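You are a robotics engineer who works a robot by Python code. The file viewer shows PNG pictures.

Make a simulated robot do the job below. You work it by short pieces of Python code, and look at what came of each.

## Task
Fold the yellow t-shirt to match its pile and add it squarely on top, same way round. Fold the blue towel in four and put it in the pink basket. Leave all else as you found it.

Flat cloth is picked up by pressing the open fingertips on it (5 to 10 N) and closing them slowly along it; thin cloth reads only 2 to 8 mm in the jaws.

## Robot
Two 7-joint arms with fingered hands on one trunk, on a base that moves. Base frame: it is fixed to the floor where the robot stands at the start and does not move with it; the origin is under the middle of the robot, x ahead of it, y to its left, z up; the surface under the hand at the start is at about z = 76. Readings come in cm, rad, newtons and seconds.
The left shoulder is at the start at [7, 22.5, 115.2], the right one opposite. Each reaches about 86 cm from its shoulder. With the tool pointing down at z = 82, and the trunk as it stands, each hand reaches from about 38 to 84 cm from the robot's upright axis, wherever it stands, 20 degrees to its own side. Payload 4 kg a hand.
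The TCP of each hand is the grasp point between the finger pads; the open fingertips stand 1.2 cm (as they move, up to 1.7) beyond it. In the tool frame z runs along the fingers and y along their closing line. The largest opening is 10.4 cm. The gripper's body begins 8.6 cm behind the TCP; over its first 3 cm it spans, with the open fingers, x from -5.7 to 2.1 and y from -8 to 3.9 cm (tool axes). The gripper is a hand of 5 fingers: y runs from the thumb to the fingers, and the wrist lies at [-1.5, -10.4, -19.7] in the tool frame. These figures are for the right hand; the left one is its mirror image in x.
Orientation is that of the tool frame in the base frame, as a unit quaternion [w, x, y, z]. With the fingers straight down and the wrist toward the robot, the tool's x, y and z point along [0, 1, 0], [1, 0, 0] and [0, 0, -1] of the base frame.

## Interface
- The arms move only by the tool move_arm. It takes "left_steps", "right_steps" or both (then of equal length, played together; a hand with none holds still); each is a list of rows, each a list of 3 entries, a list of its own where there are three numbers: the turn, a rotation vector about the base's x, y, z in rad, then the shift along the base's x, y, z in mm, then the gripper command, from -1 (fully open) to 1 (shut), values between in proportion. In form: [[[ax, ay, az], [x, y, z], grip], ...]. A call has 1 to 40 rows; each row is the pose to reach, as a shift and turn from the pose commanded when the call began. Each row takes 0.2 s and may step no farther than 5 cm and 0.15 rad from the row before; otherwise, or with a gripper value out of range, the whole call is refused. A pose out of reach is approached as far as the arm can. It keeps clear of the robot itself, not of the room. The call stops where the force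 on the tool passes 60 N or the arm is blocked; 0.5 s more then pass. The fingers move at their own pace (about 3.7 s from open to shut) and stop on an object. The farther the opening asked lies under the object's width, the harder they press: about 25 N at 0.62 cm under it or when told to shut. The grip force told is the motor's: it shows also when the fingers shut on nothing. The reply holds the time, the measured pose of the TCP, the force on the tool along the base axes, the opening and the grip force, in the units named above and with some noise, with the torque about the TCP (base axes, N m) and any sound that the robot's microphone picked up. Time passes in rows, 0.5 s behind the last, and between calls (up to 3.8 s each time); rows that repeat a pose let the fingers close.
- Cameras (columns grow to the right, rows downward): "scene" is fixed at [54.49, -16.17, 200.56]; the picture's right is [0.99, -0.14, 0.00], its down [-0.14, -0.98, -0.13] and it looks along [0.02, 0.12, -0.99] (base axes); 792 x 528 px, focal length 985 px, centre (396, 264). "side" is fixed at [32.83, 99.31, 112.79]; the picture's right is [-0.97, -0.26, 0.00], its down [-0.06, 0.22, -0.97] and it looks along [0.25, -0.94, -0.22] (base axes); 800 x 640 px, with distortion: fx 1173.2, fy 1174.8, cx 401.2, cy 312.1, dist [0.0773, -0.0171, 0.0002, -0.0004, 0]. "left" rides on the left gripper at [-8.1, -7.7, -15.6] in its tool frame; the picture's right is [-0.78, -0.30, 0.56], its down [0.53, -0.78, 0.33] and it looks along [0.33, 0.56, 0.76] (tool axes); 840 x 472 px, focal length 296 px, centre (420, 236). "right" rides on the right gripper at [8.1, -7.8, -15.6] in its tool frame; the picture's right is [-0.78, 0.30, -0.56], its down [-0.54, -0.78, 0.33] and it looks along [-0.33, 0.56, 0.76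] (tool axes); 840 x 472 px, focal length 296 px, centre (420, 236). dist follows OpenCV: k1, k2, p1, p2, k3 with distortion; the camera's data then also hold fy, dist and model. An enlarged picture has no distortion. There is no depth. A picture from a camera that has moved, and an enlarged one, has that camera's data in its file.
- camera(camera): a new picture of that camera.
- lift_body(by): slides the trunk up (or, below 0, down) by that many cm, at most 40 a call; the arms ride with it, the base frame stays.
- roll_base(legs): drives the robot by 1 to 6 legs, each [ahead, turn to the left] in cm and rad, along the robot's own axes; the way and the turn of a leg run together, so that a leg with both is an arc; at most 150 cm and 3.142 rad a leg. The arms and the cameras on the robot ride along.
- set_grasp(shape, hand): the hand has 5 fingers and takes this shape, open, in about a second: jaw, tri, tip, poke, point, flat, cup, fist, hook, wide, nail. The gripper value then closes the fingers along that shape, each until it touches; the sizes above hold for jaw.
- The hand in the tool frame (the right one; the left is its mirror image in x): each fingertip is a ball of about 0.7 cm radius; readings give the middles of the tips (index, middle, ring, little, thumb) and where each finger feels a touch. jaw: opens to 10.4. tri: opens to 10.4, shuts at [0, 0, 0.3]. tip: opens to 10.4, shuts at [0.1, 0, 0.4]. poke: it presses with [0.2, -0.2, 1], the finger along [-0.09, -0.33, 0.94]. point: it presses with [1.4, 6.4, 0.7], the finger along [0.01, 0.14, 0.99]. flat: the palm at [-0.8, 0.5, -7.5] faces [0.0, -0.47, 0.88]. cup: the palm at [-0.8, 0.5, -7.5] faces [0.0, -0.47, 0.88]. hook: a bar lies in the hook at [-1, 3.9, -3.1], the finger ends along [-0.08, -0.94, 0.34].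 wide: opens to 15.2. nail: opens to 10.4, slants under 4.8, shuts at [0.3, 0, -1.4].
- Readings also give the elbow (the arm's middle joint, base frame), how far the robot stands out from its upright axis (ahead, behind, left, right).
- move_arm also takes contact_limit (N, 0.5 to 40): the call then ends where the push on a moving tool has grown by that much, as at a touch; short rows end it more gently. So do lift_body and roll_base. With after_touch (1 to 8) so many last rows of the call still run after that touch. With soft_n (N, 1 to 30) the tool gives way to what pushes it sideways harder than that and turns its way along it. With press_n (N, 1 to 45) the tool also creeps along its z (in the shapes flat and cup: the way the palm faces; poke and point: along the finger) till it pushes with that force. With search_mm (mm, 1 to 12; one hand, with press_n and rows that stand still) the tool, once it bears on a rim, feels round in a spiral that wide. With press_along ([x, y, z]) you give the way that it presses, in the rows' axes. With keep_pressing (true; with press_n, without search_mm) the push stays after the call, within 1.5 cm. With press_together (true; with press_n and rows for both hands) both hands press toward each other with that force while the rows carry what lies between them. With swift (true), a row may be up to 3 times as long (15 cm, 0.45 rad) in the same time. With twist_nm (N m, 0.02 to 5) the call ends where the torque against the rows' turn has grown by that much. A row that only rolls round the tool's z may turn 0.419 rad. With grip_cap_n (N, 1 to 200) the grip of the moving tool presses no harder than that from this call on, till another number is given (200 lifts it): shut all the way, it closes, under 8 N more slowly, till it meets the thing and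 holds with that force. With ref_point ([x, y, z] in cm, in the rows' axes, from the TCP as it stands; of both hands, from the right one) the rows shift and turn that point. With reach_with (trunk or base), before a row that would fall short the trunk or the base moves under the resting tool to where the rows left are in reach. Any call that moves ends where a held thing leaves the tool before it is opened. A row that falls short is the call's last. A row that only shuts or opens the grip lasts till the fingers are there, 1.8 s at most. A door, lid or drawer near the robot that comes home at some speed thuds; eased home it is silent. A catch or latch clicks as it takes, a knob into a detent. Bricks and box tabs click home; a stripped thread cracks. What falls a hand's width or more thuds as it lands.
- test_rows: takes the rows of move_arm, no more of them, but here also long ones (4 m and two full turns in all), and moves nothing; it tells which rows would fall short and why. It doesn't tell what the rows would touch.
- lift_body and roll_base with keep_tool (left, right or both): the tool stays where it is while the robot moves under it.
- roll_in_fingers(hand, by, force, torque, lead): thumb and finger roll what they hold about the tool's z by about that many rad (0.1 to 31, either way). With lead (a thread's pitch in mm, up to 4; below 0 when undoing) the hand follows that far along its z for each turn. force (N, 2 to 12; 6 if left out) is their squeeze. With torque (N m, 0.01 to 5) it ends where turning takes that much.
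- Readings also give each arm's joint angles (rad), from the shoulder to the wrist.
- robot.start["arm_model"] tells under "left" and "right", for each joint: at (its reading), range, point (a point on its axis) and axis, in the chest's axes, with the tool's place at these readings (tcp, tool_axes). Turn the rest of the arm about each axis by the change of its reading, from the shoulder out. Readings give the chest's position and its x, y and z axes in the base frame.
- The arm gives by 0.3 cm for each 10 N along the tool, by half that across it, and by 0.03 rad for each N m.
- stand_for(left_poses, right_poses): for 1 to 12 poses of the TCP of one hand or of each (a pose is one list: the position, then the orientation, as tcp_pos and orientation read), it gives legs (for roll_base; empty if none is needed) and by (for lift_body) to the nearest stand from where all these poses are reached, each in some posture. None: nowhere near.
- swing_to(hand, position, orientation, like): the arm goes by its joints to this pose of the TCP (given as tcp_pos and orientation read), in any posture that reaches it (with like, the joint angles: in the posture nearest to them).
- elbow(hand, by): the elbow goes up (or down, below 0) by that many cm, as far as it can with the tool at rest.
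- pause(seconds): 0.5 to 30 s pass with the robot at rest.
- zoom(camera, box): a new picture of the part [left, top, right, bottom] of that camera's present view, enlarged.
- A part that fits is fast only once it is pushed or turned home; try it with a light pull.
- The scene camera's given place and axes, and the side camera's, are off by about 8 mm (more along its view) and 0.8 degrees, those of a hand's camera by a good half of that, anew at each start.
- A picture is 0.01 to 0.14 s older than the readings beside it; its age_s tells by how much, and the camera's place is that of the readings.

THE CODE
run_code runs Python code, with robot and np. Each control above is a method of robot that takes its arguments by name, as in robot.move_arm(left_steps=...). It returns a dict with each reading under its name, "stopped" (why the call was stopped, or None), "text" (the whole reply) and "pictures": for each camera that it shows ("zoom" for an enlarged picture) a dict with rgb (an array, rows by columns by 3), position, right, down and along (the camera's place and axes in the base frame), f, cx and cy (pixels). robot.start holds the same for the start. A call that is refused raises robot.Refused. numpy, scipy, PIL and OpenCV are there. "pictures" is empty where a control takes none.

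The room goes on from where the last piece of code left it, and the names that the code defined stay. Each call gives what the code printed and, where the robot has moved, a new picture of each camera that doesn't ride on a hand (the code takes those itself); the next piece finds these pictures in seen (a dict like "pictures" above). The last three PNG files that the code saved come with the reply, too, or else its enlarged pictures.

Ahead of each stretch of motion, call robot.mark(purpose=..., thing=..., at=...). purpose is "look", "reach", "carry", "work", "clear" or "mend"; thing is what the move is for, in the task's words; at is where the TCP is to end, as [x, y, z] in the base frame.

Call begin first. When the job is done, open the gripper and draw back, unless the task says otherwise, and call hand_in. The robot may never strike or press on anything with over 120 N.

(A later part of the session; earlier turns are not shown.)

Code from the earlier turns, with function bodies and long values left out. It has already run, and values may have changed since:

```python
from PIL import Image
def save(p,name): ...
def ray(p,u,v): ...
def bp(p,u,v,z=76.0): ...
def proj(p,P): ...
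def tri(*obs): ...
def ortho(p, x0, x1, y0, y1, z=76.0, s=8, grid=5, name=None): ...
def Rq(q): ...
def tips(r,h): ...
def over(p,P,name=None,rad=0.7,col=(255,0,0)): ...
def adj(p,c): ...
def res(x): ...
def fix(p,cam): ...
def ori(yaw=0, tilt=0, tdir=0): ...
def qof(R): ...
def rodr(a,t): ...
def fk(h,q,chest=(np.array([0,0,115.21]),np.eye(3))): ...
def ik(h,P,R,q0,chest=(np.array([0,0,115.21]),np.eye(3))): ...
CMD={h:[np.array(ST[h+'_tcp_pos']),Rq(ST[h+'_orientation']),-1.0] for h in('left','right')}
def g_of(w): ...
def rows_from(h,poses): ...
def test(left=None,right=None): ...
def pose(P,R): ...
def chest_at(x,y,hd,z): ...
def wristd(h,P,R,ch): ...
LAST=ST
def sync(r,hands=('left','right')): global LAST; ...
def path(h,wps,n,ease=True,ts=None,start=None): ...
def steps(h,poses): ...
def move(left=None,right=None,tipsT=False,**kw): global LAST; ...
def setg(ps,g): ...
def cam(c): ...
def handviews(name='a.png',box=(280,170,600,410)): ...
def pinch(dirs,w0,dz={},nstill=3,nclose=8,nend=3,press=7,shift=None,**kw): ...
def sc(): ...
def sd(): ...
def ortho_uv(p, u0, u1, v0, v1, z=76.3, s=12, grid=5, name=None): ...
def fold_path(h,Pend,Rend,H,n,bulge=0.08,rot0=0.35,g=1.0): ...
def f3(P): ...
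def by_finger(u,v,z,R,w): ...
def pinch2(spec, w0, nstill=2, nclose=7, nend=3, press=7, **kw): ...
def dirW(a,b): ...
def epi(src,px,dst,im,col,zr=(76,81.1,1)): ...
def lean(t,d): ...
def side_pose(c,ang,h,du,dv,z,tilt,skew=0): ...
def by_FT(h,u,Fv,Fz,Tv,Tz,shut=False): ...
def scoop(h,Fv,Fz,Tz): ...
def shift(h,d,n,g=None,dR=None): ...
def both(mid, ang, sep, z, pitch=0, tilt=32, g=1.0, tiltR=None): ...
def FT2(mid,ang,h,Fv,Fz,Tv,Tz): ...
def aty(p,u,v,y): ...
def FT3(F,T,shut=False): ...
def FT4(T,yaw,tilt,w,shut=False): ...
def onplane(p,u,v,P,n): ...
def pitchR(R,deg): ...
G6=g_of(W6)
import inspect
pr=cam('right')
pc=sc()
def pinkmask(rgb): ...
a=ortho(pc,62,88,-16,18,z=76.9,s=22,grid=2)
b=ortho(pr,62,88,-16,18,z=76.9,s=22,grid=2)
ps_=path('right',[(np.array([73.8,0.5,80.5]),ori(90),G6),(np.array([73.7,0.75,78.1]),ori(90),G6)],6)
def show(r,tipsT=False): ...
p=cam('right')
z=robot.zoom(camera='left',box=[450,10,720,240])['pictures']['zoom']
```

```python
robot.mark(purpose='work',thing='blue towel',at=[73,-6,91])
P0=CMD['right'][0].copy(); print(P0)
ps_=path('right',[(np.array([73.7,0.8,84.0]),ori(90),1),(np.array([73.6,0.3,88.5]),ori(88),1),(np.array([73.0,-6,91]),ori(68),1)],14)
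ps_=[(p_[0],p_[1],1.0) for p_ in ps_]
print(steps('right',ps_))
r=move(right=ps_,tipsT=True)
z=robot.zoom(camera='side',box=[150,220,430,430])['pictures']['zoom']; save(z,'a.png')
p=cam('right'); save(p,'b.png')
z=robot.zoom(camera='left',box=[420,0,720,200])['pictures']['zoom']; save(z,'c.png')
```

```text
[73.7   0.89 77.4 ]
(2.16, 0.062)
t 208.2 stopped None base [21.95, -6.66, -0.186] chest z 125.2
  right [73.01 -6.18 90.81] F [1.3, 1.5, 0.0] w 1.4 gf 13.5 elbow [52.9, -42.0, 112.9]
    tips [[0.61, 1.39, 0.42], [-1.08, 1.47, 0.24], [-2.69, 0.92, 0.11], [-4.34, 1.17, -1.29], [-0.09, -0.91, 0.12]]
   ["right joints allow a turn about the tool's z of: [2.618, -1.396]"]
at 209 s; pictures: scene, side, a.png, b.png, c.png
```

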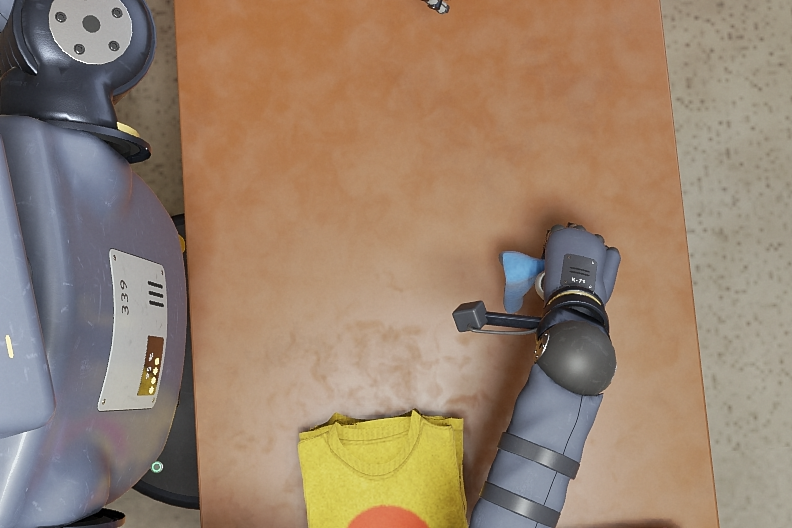

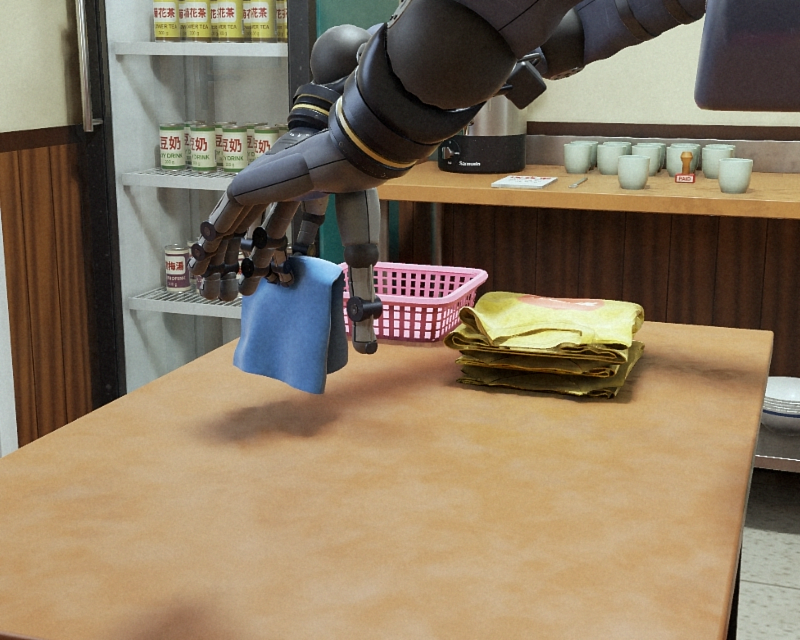

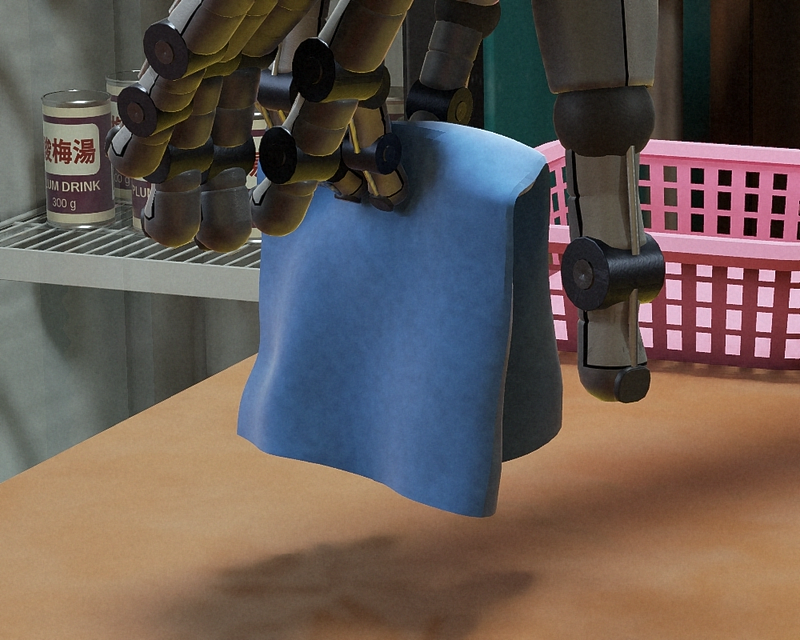

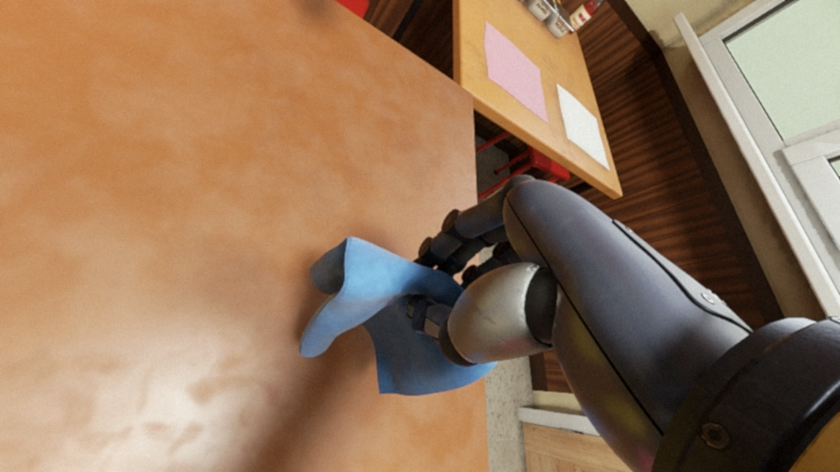

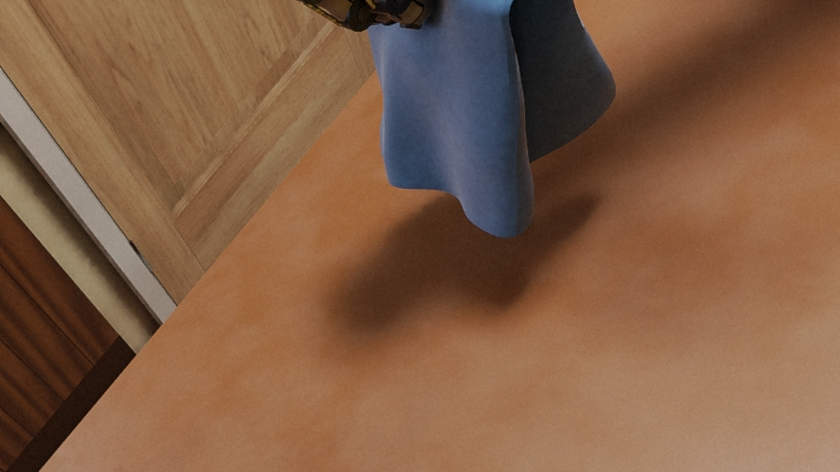

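```python
Za=fix(robot.zoom(camera='side',box=[150,220,430,430])['pictures']['zoom'],'side')
Zl=robot.zoom(camera='left',box=[420,0,720,200])['pictures']['zoom']
Zr=robot.zoom(camera='right',box=[270,210,540,420])['pictures']['zoom']; save(Zr,'a.png')
Zs=fix(robot.zoom(camera='scene',box=[470,200,650,330])['pictures']['zoom'],'scene'); save(Zs,'b.png')
Rt=Rq(LAST['right_orientation']); Pt=np.array(LAST['right_tcp_pos'])
def tool(X): return np.round(Rt.inv().apply(X-Pt),1)
for nm,obs in dict(f_fold=[(Za,488,514),(Zl,512,235)],t_fold=[(Za,560,420),(Zl,613,92)],f_open=[(Za,238,432),(Zl,388,184)]).items():
    X,e=tri(*obs); print(nm,np.round(X,1),e,tool(X),proj(Zr,X))
```

```text
f_fold [68.8 -1.6 80.2] [0.13, 0.13] [ 5.6  2.6 10.6] [213.19 108.96]
t_fold [68.6 -9.1 81.4] [0.0, 0.0] [ 3.  -4.4  9.4] [188.92 308.57]
f_open [78.2 -4.1 81.2] [0.58, 0.58] [-4.   3.9  9.6] [427.11 190.85]
at 212 s; pictures: a.png, b.png
```

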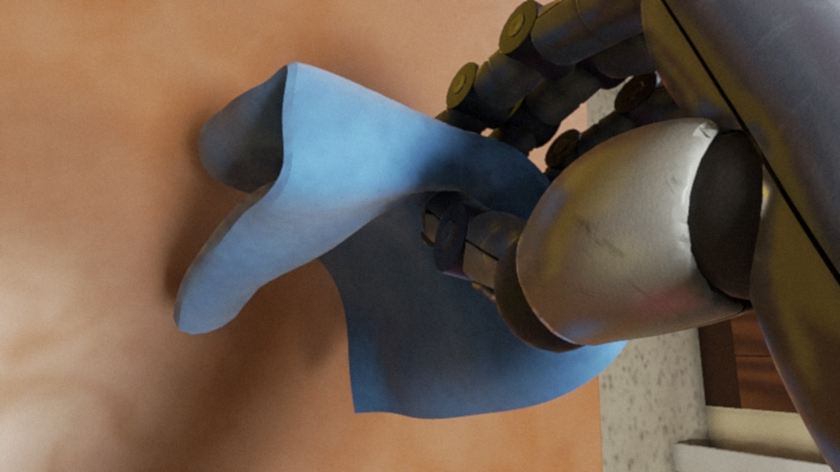

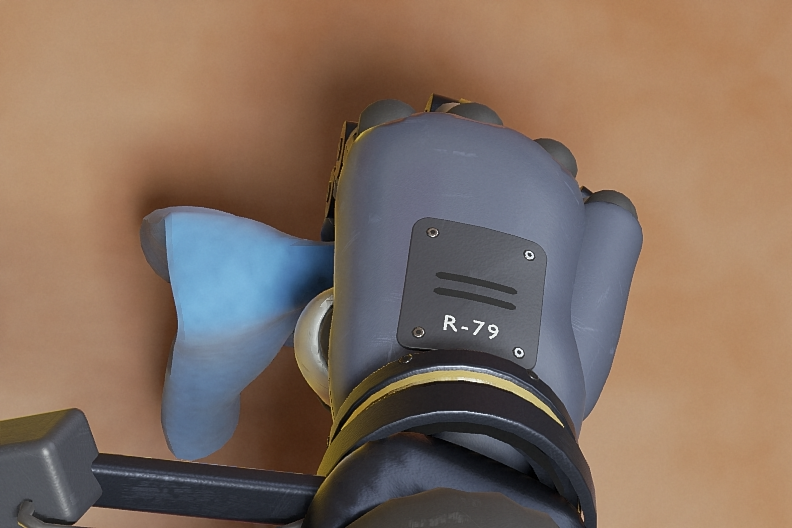

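```python
W1=[(np.array([72.5,-22,94.5]),ori(30,12,0),1),(np.array([71,-40,94.5]),ori(0,30,-3),1),(np.array([70.5,-48,92.5]),ori(-3,36,-3),1)]
ps1=path('right',W1,20); print(steps('right',ps1))
W2=[(np.array([70,-48,86]),ori(-3,36,-3),1),(np.array([73.5,-48.2,81.5]),ori(-3,30,-3),1),(np.array([77.5,-48.4,78.5]),ori(-3,20,-3),1)]
ps2=path('right',W2,14,start=ps1[-1])
test(right=ps1+ps2)
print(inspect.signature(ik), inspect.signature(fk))
print(LAST['text'])
```

```text
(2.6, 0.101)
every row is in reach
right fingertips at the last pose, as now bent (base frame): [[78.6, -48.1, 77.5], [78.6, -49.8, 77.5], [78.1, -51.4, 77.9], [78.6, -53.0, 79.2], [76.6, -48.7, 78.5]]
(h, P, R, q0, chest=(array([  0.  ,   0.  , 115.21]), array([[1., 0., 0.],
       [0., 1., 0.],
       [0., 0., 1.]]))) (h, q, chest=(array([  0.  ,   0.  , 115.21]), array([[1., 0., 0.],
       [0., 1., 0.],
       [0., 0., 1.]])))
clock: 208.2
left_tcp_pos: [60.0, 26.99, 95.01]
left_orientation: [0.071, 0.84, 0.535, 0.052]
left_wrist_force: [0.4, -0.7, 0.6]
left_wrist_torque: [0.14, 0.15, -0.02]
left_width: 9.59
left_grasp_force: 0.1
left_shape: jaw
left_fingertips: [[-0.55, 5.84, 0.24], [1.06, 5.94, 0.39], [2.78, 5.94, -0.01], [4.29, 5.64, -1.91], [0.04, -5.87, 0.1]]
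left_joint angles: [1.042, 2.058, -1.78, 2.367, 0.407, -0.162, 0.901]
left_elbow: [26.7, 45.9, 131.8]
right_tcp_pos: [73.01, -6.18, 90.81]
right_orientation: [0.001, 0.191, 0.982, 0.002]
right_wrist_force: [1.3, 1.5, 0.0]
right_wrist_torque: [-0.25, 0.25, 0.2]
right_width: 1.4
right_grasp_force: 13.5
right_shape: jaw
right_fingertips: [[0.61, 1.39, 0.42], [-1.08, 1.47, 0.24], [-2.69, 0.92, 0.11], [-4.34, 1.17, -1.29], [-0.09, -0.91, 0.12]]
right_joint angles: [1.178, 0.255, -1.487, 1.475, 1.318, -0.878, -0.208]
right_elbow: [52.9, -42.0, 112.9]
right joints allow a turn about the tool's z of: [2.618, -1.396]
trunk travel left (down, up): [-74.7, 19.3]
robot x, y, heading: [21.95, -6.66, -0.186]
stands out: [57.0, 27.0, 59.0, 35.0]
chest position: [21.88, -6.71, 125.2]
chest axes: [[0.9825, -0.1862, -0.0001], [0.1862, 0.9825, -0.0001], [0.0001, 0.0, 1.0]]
at 214 s; pictures: scene, side
```

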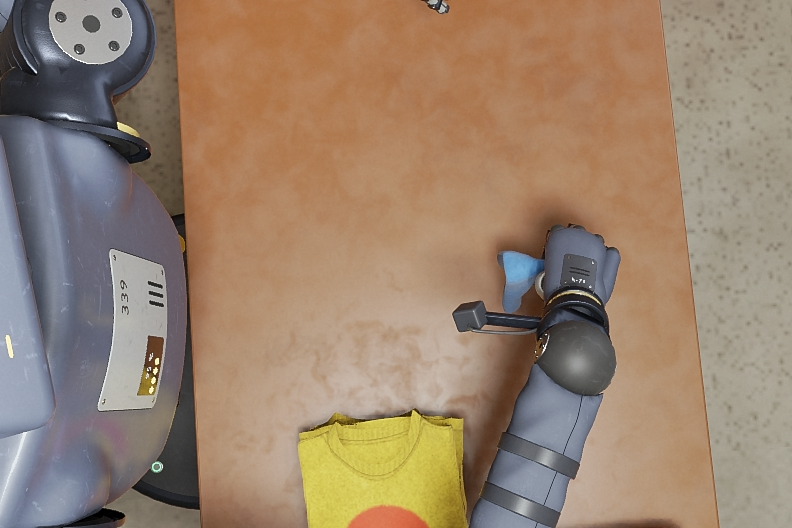

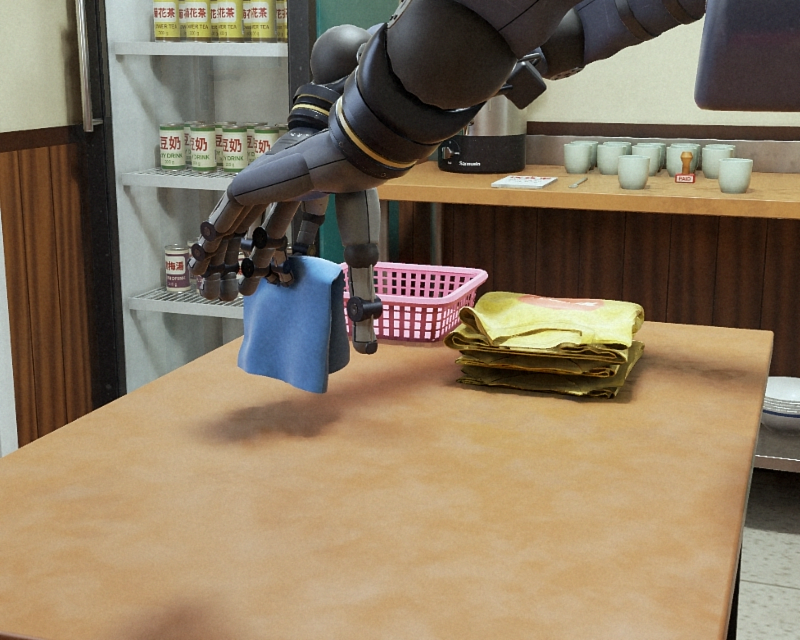

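```python
robot.mark(purpose='carry',thing='blue towel',at=[71.5,-48,92.5])
W1=[(np.array([73,-22,94.5]),ori(30,12,0),1),(np.array([72.5,-40,94.5]),ori(0,30,-3),1),(np.array([71.5,-48,92.5]),ori(-3,36,-3),1)]
ps1=path('right',W1,20)
r=move(right=ps1,tipsT=True)
Za=fix(robot.zoom(camera='side',box=[280,150,530,360])['pictures']['zoom'],'side'); save(Za,'a.png')
Pr=cam('right'); save(Pr,'b.png')
Image.fromarray(np.hstack([ortho(Pr,55,95,-66,-26,z=81.7,s=14,grid=5),ortho(Pr,55,95,-66,-26,z=76.4,s=14,grid=5)])).save('c.png')
```

```text
t 218.1 stopped None base [21.95, -6.66, -0.186] chest z 125.23
  right [ 71.44 -48.27  92.27] F [0.2, 0.2, -0.6] w 1.05 gf 14.1 elbow [44.4, -55.8, 118.9]
    tips [[0.62, 1.03, 0.31], [-0.99, 1.29, 0.33], [-2.84, 0.82, 0.03], [-4.32, 1.06, -1.3], [-0.57, -1.0, 0.12]]
   ["right joints allow a turn about the tool's z of: [1.92, -1.047]"]
at 218 s; pictures: scene, side, a.png, b.png, c.png
```

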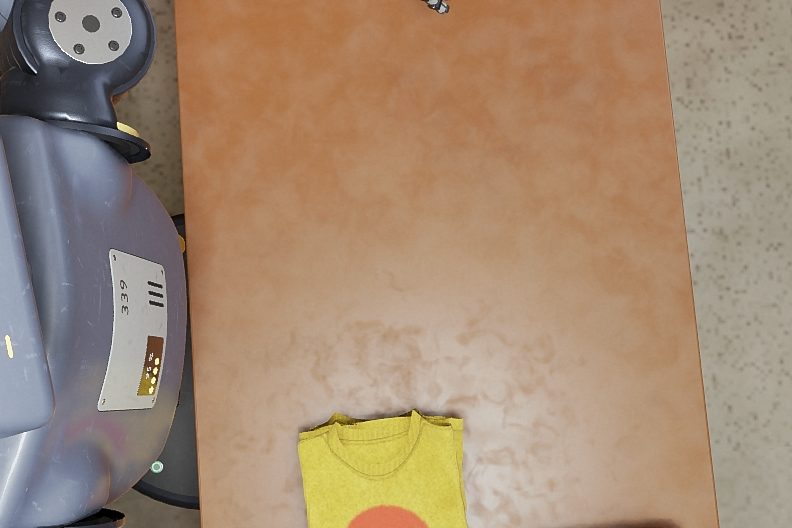

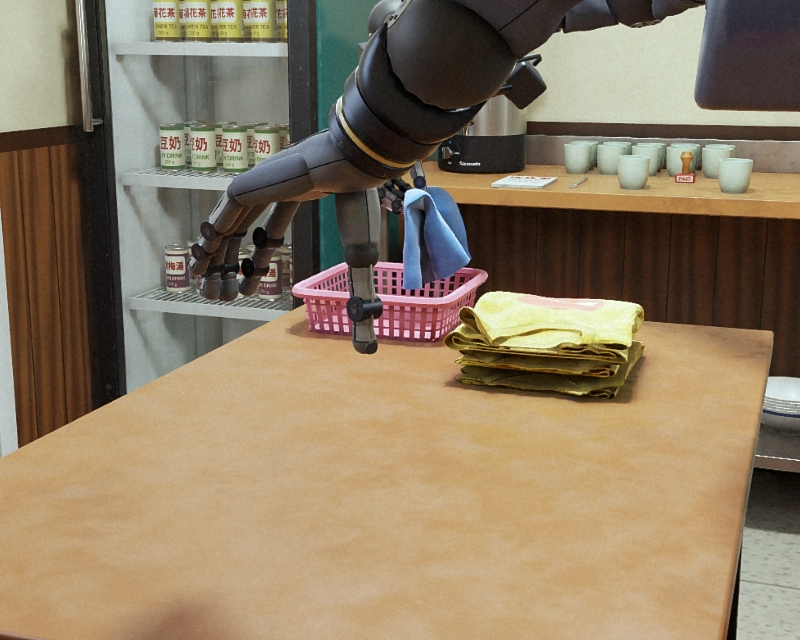

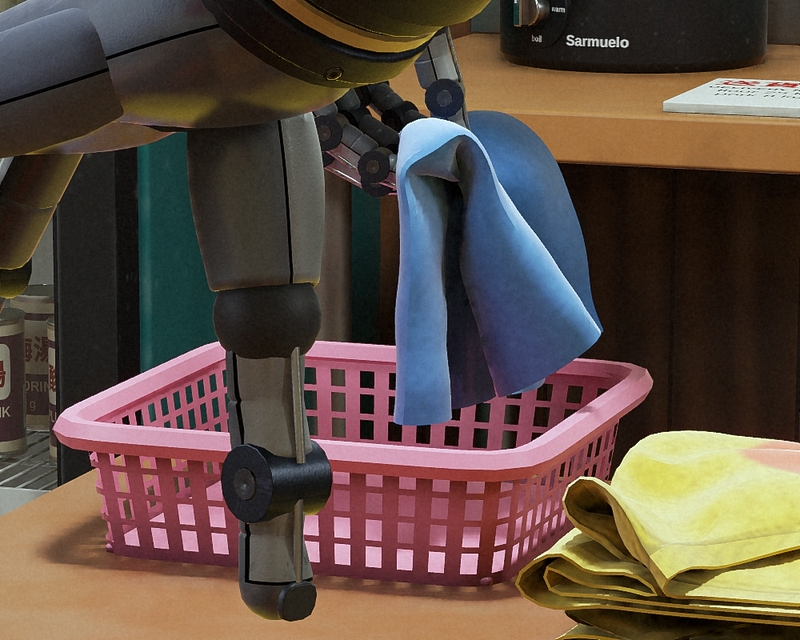

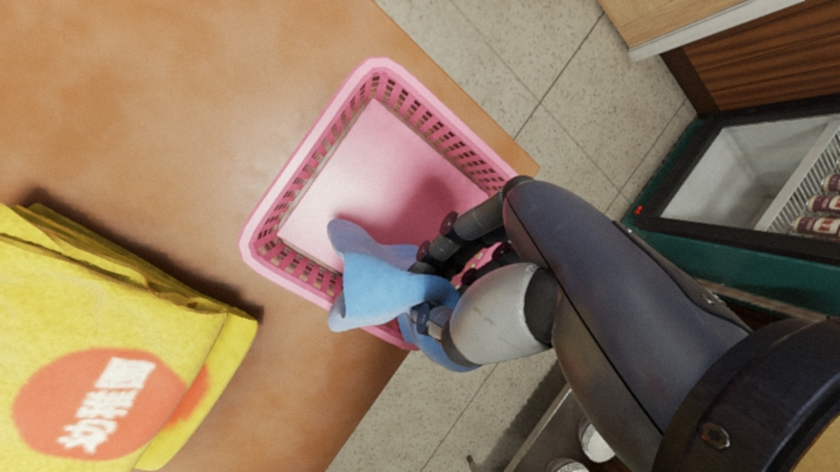

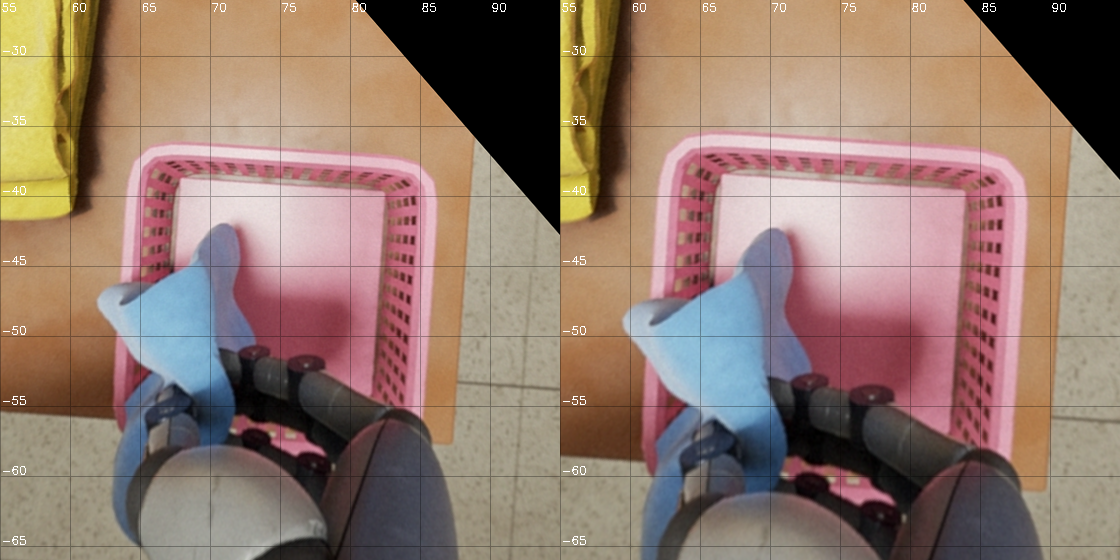

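```python
Zr=robot.zoom(camera='right',box=[270,200,540,400])['pictures']['zoom']; save(Zr,'a.png')
Zb=fix(robot.zoom(camera='side',box=[365,170,505,305])['pictures']['zoom'],'side'); save(Zb,'b.png')
print(Zr['rgb'].shape,Zb['rgb'].shape)
```

```text
(472, 840, 3) (640, 800, 3)
at 221 s; pictures: a.png, b.png
```

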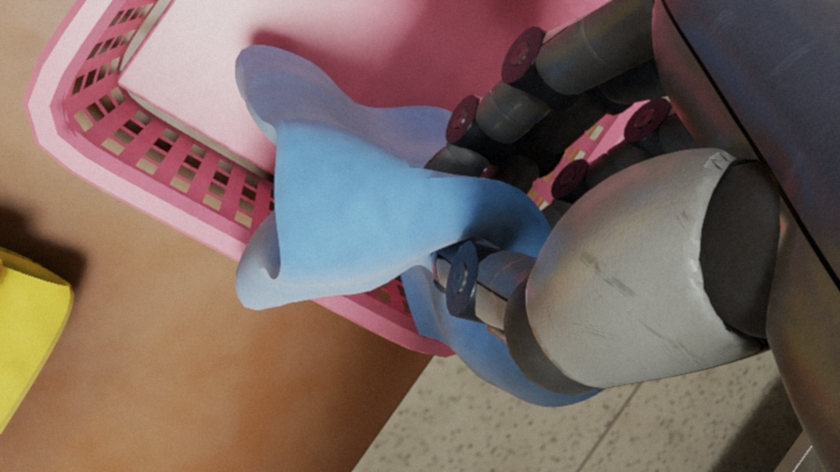

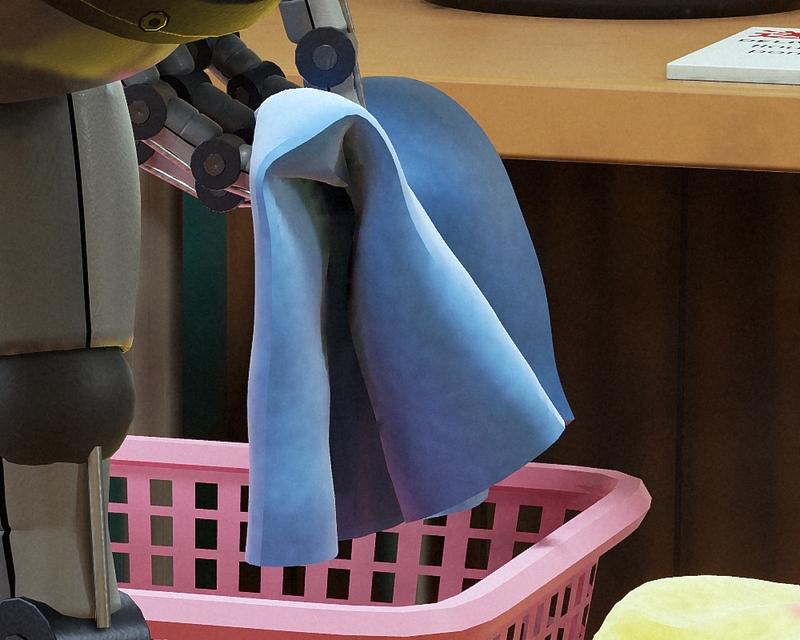

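```python
Pt=np.array(LAST['right_tcp_pos'])
for nm,obs in dict(t_fold=[(Zb,566,428),(Zr,246,303)],f_fold=[(Zb,265,566),(Zr,250,48)],crease_near=[(Zb,262,168),(Zr,278,124)],crease_near2=[(Zb,360,113),(Zr,279,265)],t_open=[(Zb,574,420),(Zr,424,337)],f_mid=[(Zb,250,540),(Zr,440,108)]).items():
    X,e=tri(*obs); print(nm,np.round(X,1),e,np.round(X-Pt,1))
for P in [(64.6,-45,81.7),(65.6,-45,81.7),(66.3,-45,76.4)]: print(proj(Zb,P))
```

```text
t_fold [ 63.8 -46.4  85.2] [0.05, 0.05] [-7.6  1.9 -7.1]
f_fold [ 71.3 -42.2  81.7] [0.12, 0.12] [ -0.1   6.1 -10.5]
crease_near [ 71.5 -42.9  92.4] [0.0, 0.0] [0.  5.4 0.2]
crease_near2 [ 69.  -44.3  93.9] [0.15, 0.15] [-2.4  4.   1.6]
t_open [ 65.  -53.7  84.1] [0.18, 0.18] [-6.4 -5.4 -8.2]
f_mid [ 73.4 -50.2  80.8] [0.37, 0.37] [  2.   -2.  -11.5]
[526.35 560.35]
[490.37 558.35]
[463.6  746.17]
at 221 s; pictures: none, as the robot has not moved
```

```python
Rt=Rq(LAST['right_orientation'])
J={}
for nm,obs in dict(dip=[(Zb,217,165),(Zr,460,120)],pip=[(Zb,140,108),(Zr,523,55)],thumb_ip=[(Zb,327,55),(Zr,462,278)],middip=[(Zb,215,192),(Zr,570,180)]).items():
    X,e=tri(*obs); J[nm]=Rt.inv().apply(X-Pt); print(nm,np.round(X,1),e,np.round(X-Pt,1),np.round(J[nm],1))
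pts=np.array([J['dip'],J['pip'],[0.6,3.0,-8.6],[0.6,1.2,0.35],[-1,5.6,-3.8]])
for t in (0,10,20,28,36):
    print(t,np.round(ori(0,t,0).apply(pts)[:,[0,2]],1).tolist())
```

```text
dip [ 73.8 -47.1  91.9] [0.07, 0.07] [ 2.4  1.2 -0.4] [ 1.3  2.1 -1. ]
pip [ 76.  -47.   93.4] [0.01, 0.01] [4.6 1.2 1.1] [ 1.5  3.  -3.6]
thumb_ip [ 70.9 -48.   94.9] [0.12, 0.12] [-0.6  0.3  2.7] [ 0.3 -2.  -1.8]
middip [ 74.4 -51.4  90.7] [0.7, 0.7] [ 3.  -3.1 -1.6] [-3.   3.5 -0.6]
0 [[2.1, 1.0], [3.0, 3.6], [3.0, 8.6], [1.2, -0.4], [5.6, 3.8]]
10 [[2.2, 0.7], [3.6, 3.0], [4.4, 7.9], [1.1, -0.6], [6.2, 2.8]]
20 [[2.3, 0.3], [4.0, 2.3], [5.8, 7.1], [1.0, -0.7], [6.6, 1.7]]
28 [[2.3, -0.1], [4.3, 1.7], [6.7, 6.2], [0.9, -0.9], [6.7, 0.7]]
36 [[2.3, -0.4], [4.5, 1.1], [7.5, 5.2], [0.8, -1.0], [6.8, -0.2]]
at 221 s; pictures: none, as the robot has not moved
```

```python
robot.mark(purpose='carry',thing='blue towel',at=[77.5,-47.8,79.3])
o=lambda t: ori(-3,t,-3)
W2=[(np.array([67,-48.2,94]),o(36),1),(np.array([62.7,-48.2,93]),o(36),1),(np.array([62.9,-48.1,90.5]),o(36),1),(np.array([66,-47.8,87.8]),o(36),1),
    (np.array([70,-47.6,85]),o(34),1),(np.array([74,-47.6,81.8]),o(26),1),(np.array([77.5,-47.7,79.5]),o(15),1)]
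ps2=path('right',W2,30); print(steps('right',ps2))
t=robot.test_rows(right_steps=rows_from('right',ps2))['text']; print(t)
if t.startswith('every'):
    r=move(right=ps2,tipsT=True)
    Za=fix(robot.zoom(camera='side',box=[280,200,500,376])['pictures']['zoom'],'side'); save(Za,'a.png')
    Pr=cam('right'); save(Pr,'b.png')
    Image.fromarray(np.hstack([ortho(Pr,58,92,-64,-30,z=81.7,s=16,grid=5),ortho(Pr,58,92,-64,-30,z=78,s=16,grid=5)])).save('c.png')
```

```text
(1.65, 0.032)
every row is in reach
right fingertips at the last pose, as now bent (base frame): [[78.4, -47.4, 78.8], [78.6, -49.0, 78.7], [78.2, -50.7, 79.0], [78.6, -52.3, 80.3], [76.5, -48.3, 79.5]]
t 227.4 stopped None base [21.95, -6.66, -0.186] chest z 125.29
  right [ 77.46 -47.91  79.41] F [0.7, 0.7, 0.2] w 0.94 gf 14.2 elbow [44.1, -53.8, 112.9]
    tips [[0.7, 1.16, 0.38], [-1.02, 1.4, 0.37], [-2.77, 0.8, 0.08], [-4.39, 0.93, -1.26], [-0.41, -0.78, 0.15]]
   ["right joints allow a turn about the tool's z of: [1.571, -0.873]"]
at 228 s; pictures: scene, side, a.png, b.png, c.png
```

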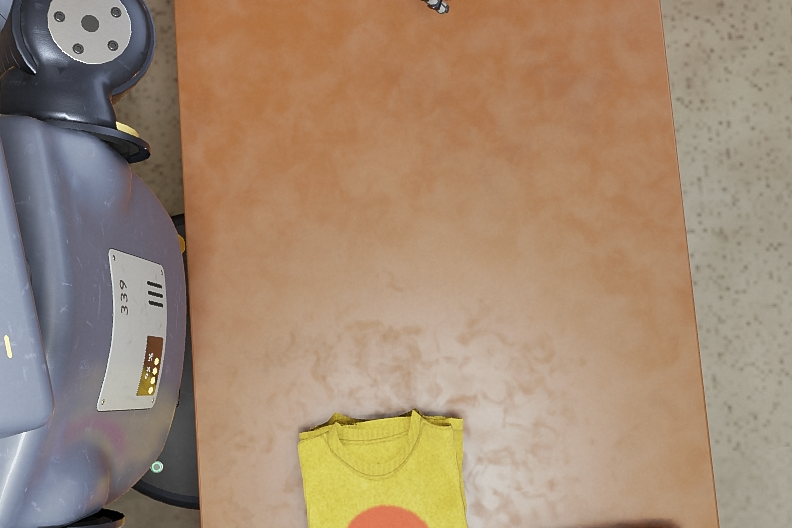

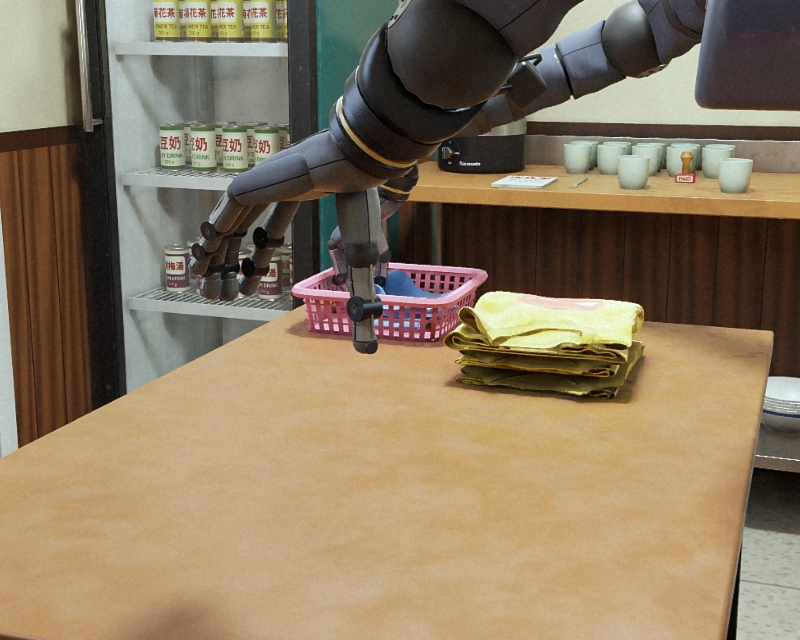

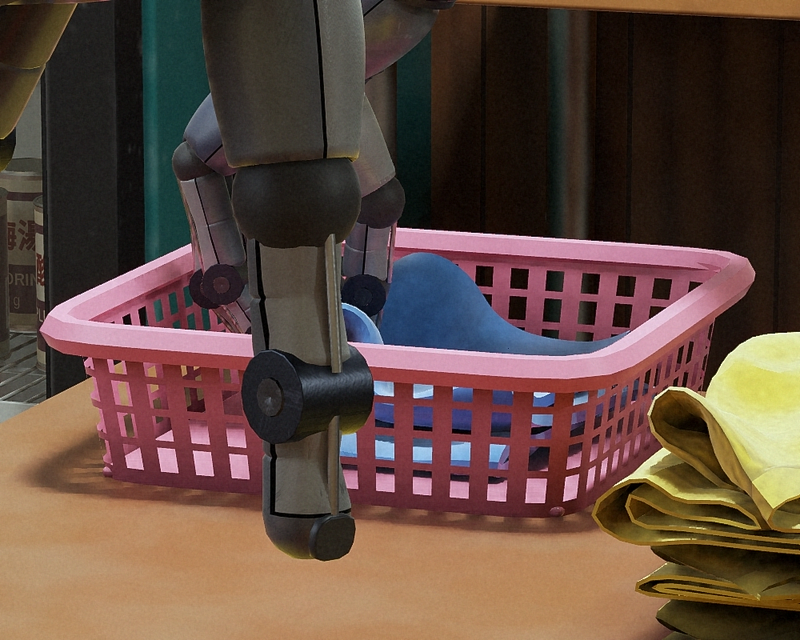

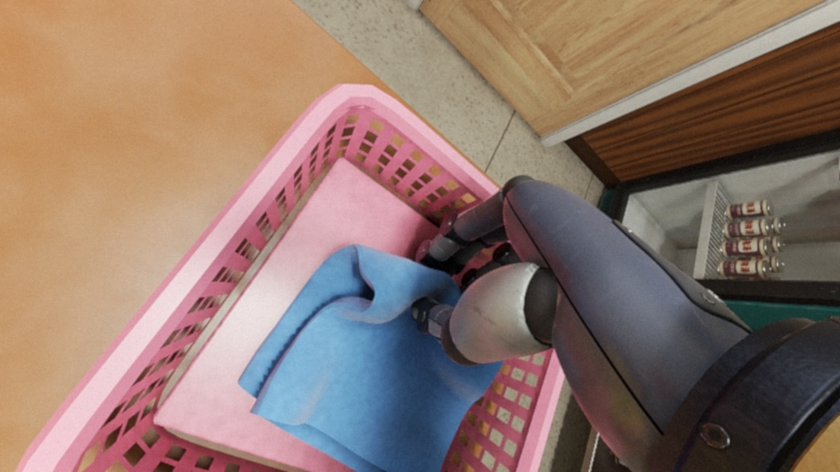

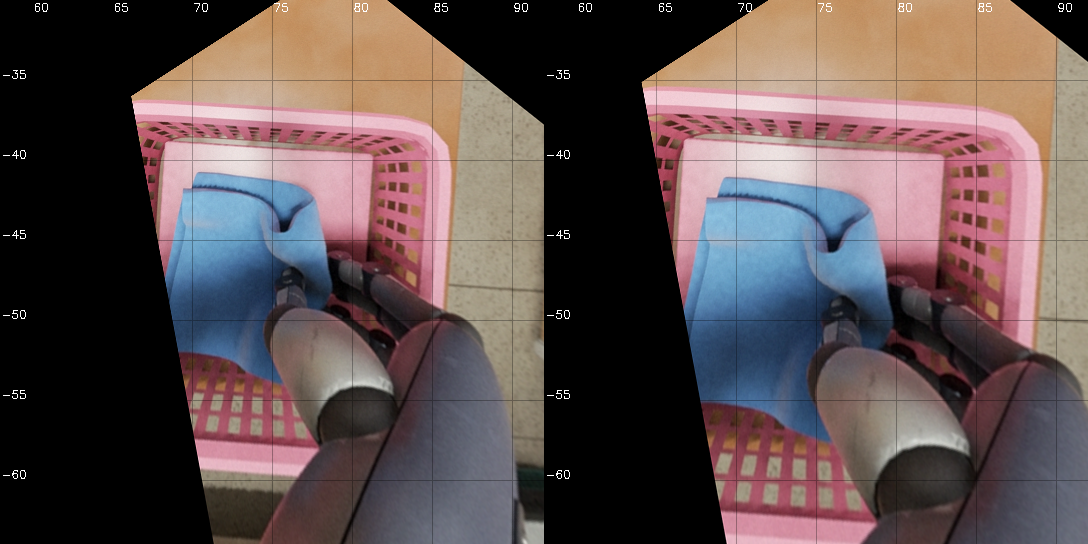

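```python
Zr=robot.zoom(camera='right',box=[140,180,620,472])['pictures']['zoom']; save(Zr,'a.png')
print(tips(LAST,'right'))
# release: turn about the thumb tip while the fingers open, then rise a little forward
P0,R0,_=CMD['right']
def thumb_local(w): return np.array([-0.2,-(w/2+0.55),0.2])
Tt=P0+R0.apply(thumb_local(0.9))
seq=[(0.9,15,0,0),(1.5,12,0.05,0),(2.1,8,0.1,0),(2.7,3,0.15,0.05),(3.3,-2,0.2,0.1),(3.8,-6,0.3,0.2),(4.2,-9,0.5,0.5),(4.4,-11,0.9,1.2),(4.4,-12,1.4,2.2),(4.4,-12,1.7,3.6),(4.6,-12,1.6,5.5),(5.2,-11,1.0,8),(5.8,-9,0,10.5),(6.4,-7,-1,12.5),(6.8,-6,-1.6,13.5)]
rel=[]
for w,t,dx,dz in seq:
    R=o(t); P=Tt+np.array([dx,-0.05*dx,dz])-R.apply(thumb_local(w)); rel.append((P,R,g_of(w)))
    tipf=P+R.apply([-1,w/2+0.8,0.35]); dip=P+R.apply([-1,w/2*0.85+2.6,-1.0]); pip=P+R.apply([-1,w/2*0.55+3.7,-3.6])
    print(w,t,np.round(P,1),'tip',np.round(tipf[[0,2]],1),'dip',np.round(dip[[0,2]],1),'pip',np.round(pip[[0,2]],1))
print(steps('right',rel))
```

```text
[[ 78.52 -47.27  78.74]
 [ 78.66 -49.    78.69]
 [ 78.06 -50.72  79.13]
 [ 78.44 -52.36  80.4 ]
 [ 76.65 -48.28  79.47]]
0.9 15 [ 77.5 -47.7  79.5] tip [78.6 78.8] dip [80.6 79.7] pip [82.2 82. ]
1.5 12 [ 77.8 -47.7  79.5] tip [79.2 78.8] dip [81.2 79.8] pip [82.6 82.2]
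2.1 8 [ 78.2 -47.7  79.5] tip [79.9 78.9] dip [81.7 80. ] pip [82.9 82.5]
2.7 3 [ 78.5 -47.8  79.7] tip [80.6 79.3] dip [82.3 80.5] pip [83.1 83.1]
3.3 -2 [ 78.9 -47.8  79.9] tip [81.3 79.7] dip [82.8 81.1] pip [83.3 83.7]
3.8 -6 [ 79.2 -47.8  80.2] tip [81.9 80.2] dip [83.2 81.7] pip [83.5 84.3]
4.2 -9 [ 79.6 -47.8  80.7] tip [82.4 80.8] dip [83.7 82.4] pip [83.7 85. ]
4.4 -11 [ 80.  -47.8  81.5] tip [83.  81.7] dip [84.2 83.3] pip [84.1 86. ]
4.4 -12 [ 80.5 -47.9  82.5] tip [83.5 82.8] dip [84.6 84.4] pip [84.5 87.1]
4.4 -12 [ 80.8 -47.9  83.9] tip [83.8 84.2] dip [84.9 85.8] pip [84.8 88.5]
4.6 -12 [ 80.8 -47.9  85.9] tip [83.9 86.2] dip [85.  87.8] pip [84.9 90.4]
5.2 -11 [ 80.5 -47.9  88.4] tip [83.9 88.7] dip [85.  90.3] pip [84.8 92.9]
5.8 -9 [ 79.9 -47.8  90.8] tip [83.5 91. ] dip [84.6 92.6] pip [84.5 95.2]
6.4 -7 [ 79.2 -47.8  92.7] tip [83.1 92.9] dip [84.3 94.4] pip [84.1 97. ]
6.8 -6 [ 78.8 -47.8  93.7] tip [82.9 93.8] dip [84.1 95.2] pip [83.9 97.8]
(2.53, 0.087)
at 230 s; pictures: a.png
```

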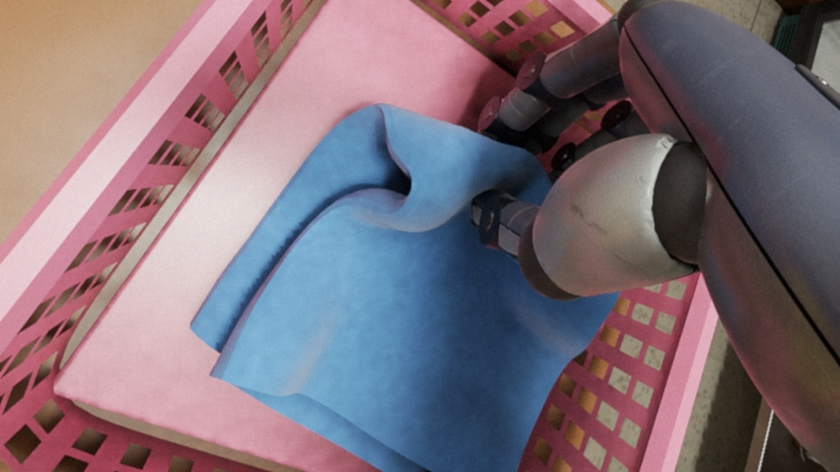

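```python
seq=[(1.3,15,0,0),(1.8,13,0,0),(2.3,9,0.0,0),(2.8,4,0.0,0.05),(3.3,-1,0.05,0.1),(3.7,-6,0.1,0.25),(4.0,-9,0.25,0.6),(4.2,-11,0.65,1.3),(4.2,-12,1.2,2.3),(4.2,-12,1.6,3.7),(4.4,-12,1.6,5.5),(4.9,-10,1.0,8),(5.4,-6,0,10.5),(5.9,-2,-1,12.5),(6.4,0,-1.6,13.5)]
rel=[]; wprev=0.9
for w,t,dx,dz in seq:
    R=o(t); P=Tt+np.array([dx,-0.05*dx,dz])-R.apply(thumb_local(wprev)); rel.append((P,R,g_of(w))); wprev=w
print(steps('right',rel))
robot.mark(purpose='clear',thing='blue towel',at=[float(round(v,1)) for v in rel[-1][0]])
t=robot.test_rows(right_steps=rows_from('right',rel))['text']; print(t)
if t.startswith('every'):
    r=move(right=rel,tipsT=True)
    Za=fix(robot.zoom(camera='side',box=[280,200,500,376])['pictures']['zoom'],'side'); save(Za,'a.png')
    Pr=cam('right'); save(Pr,'b.png')
    Image.fromarray(np.hstack([ortho(Pr,58,92,-64,-30,z=81.7,s=16,grid=5),ortho(Pr,58,92,-64,-30,z=78,s=16,grid=5)])).save('c.png')
```

```text
(2.47, 0.087)
every row is in reach
right fingertips at the last pose, as now bent (base frame): [[79.5, -47.4, 92.7], [79.7, -49.0, 92.7], [79.0, -50.8, 93.0], [79.0, -52.3, 94.4], [77.5, -48.4, 93.0]]
t 233.5 stopped None base [21.95, -6.66, -0.186] chest z 125.27
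  right [ 78.41 -47.94  93.09] F [1.6, 0.3, -1.2] w 6.51 gf 0.0 elbow [38.8, -58.9, 117.5]
    tips [[0.55, 3.9, 0.42], [-1.11, 3.94, 0.41], [-2.85, 3.91, 0.0], [-4.21, 4.07, -1.2], [0.04, -3.85, 0.34]]
   ["right joints allow a turn about the tool's z of: [2.443, -1.571]"]
at 234 s; pictures: scene, side, a.png, b.png, c.png
```

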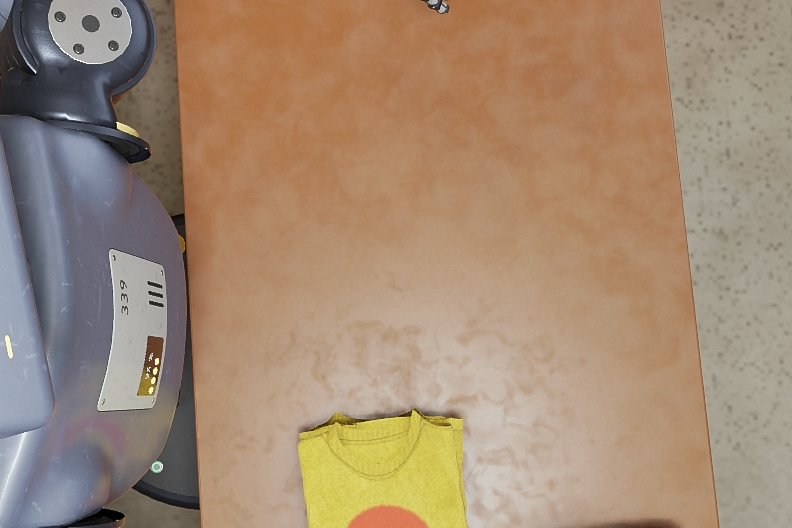

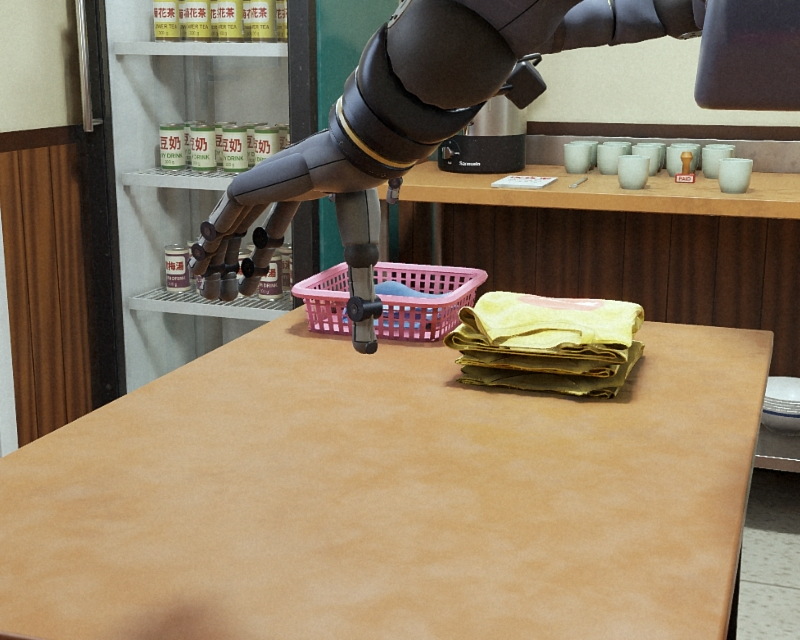

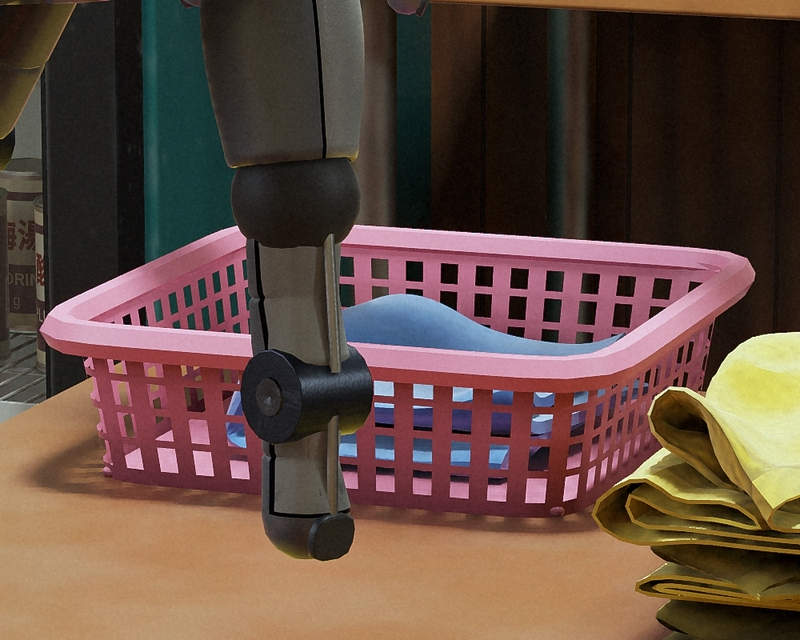

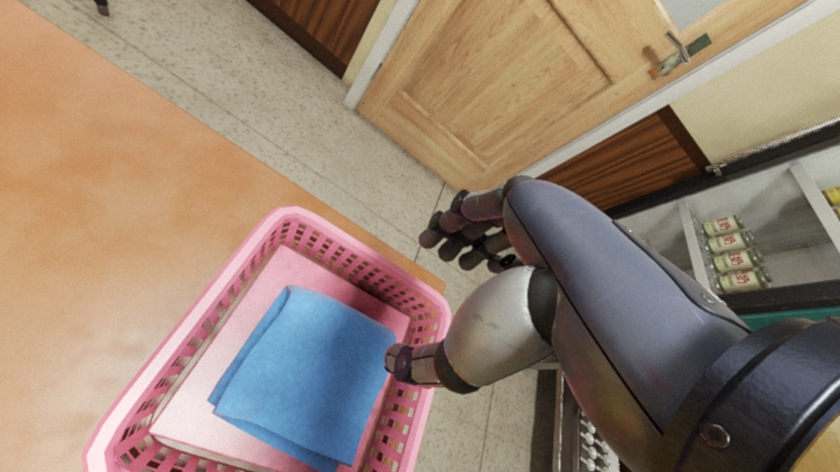

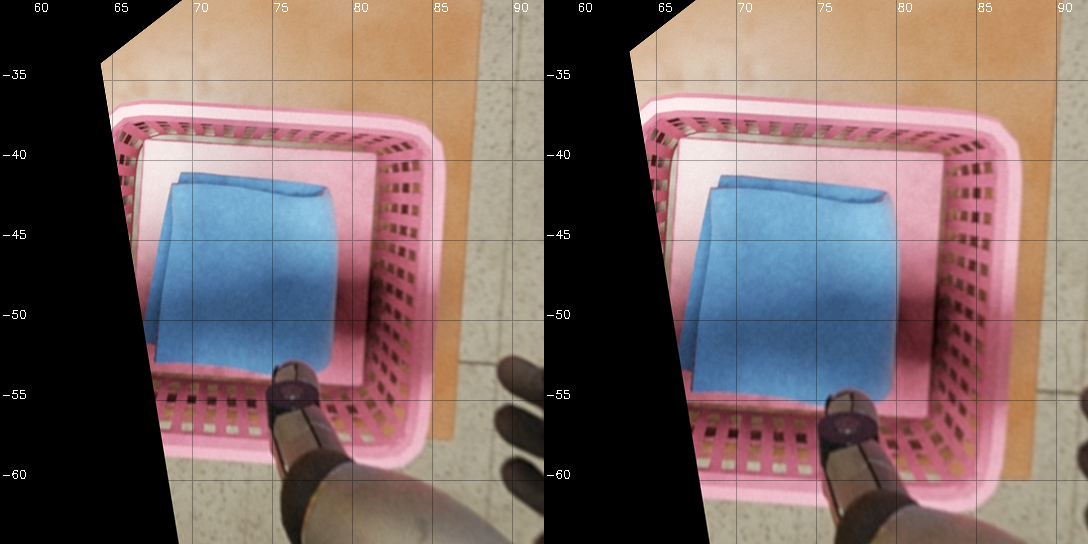

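```python
Zr=robot.zoom(camera='right',box=[150,260,450,472])['pictures']['zoom']; save(Zr,'a.png')
Zb=fix(robot.zoom(camera='side',box=[325,250,475,360])['pictures']['zoom'],'side'); save(Zb,'b.png')
ortho(Zr,62,86,-60,-36,z=78.2,s=30,grid=2,name='c.png')
for y in(-53.5,-48): print(aty(Za,408,294,y), aty(Za,560,342,y), aty(Za,622,335,y))
```

```text
[ 76.29 -53.5   80.36] [ 70.33 -53.5   78.82] [ 67.93 -53.5   79.23]
[ 74.74 -48.    81.52] [ 68.98 -48.    80.05] [ 66.67 -48.    80.44]
at 236 s; pictures: a.png, b.png, c.png
```

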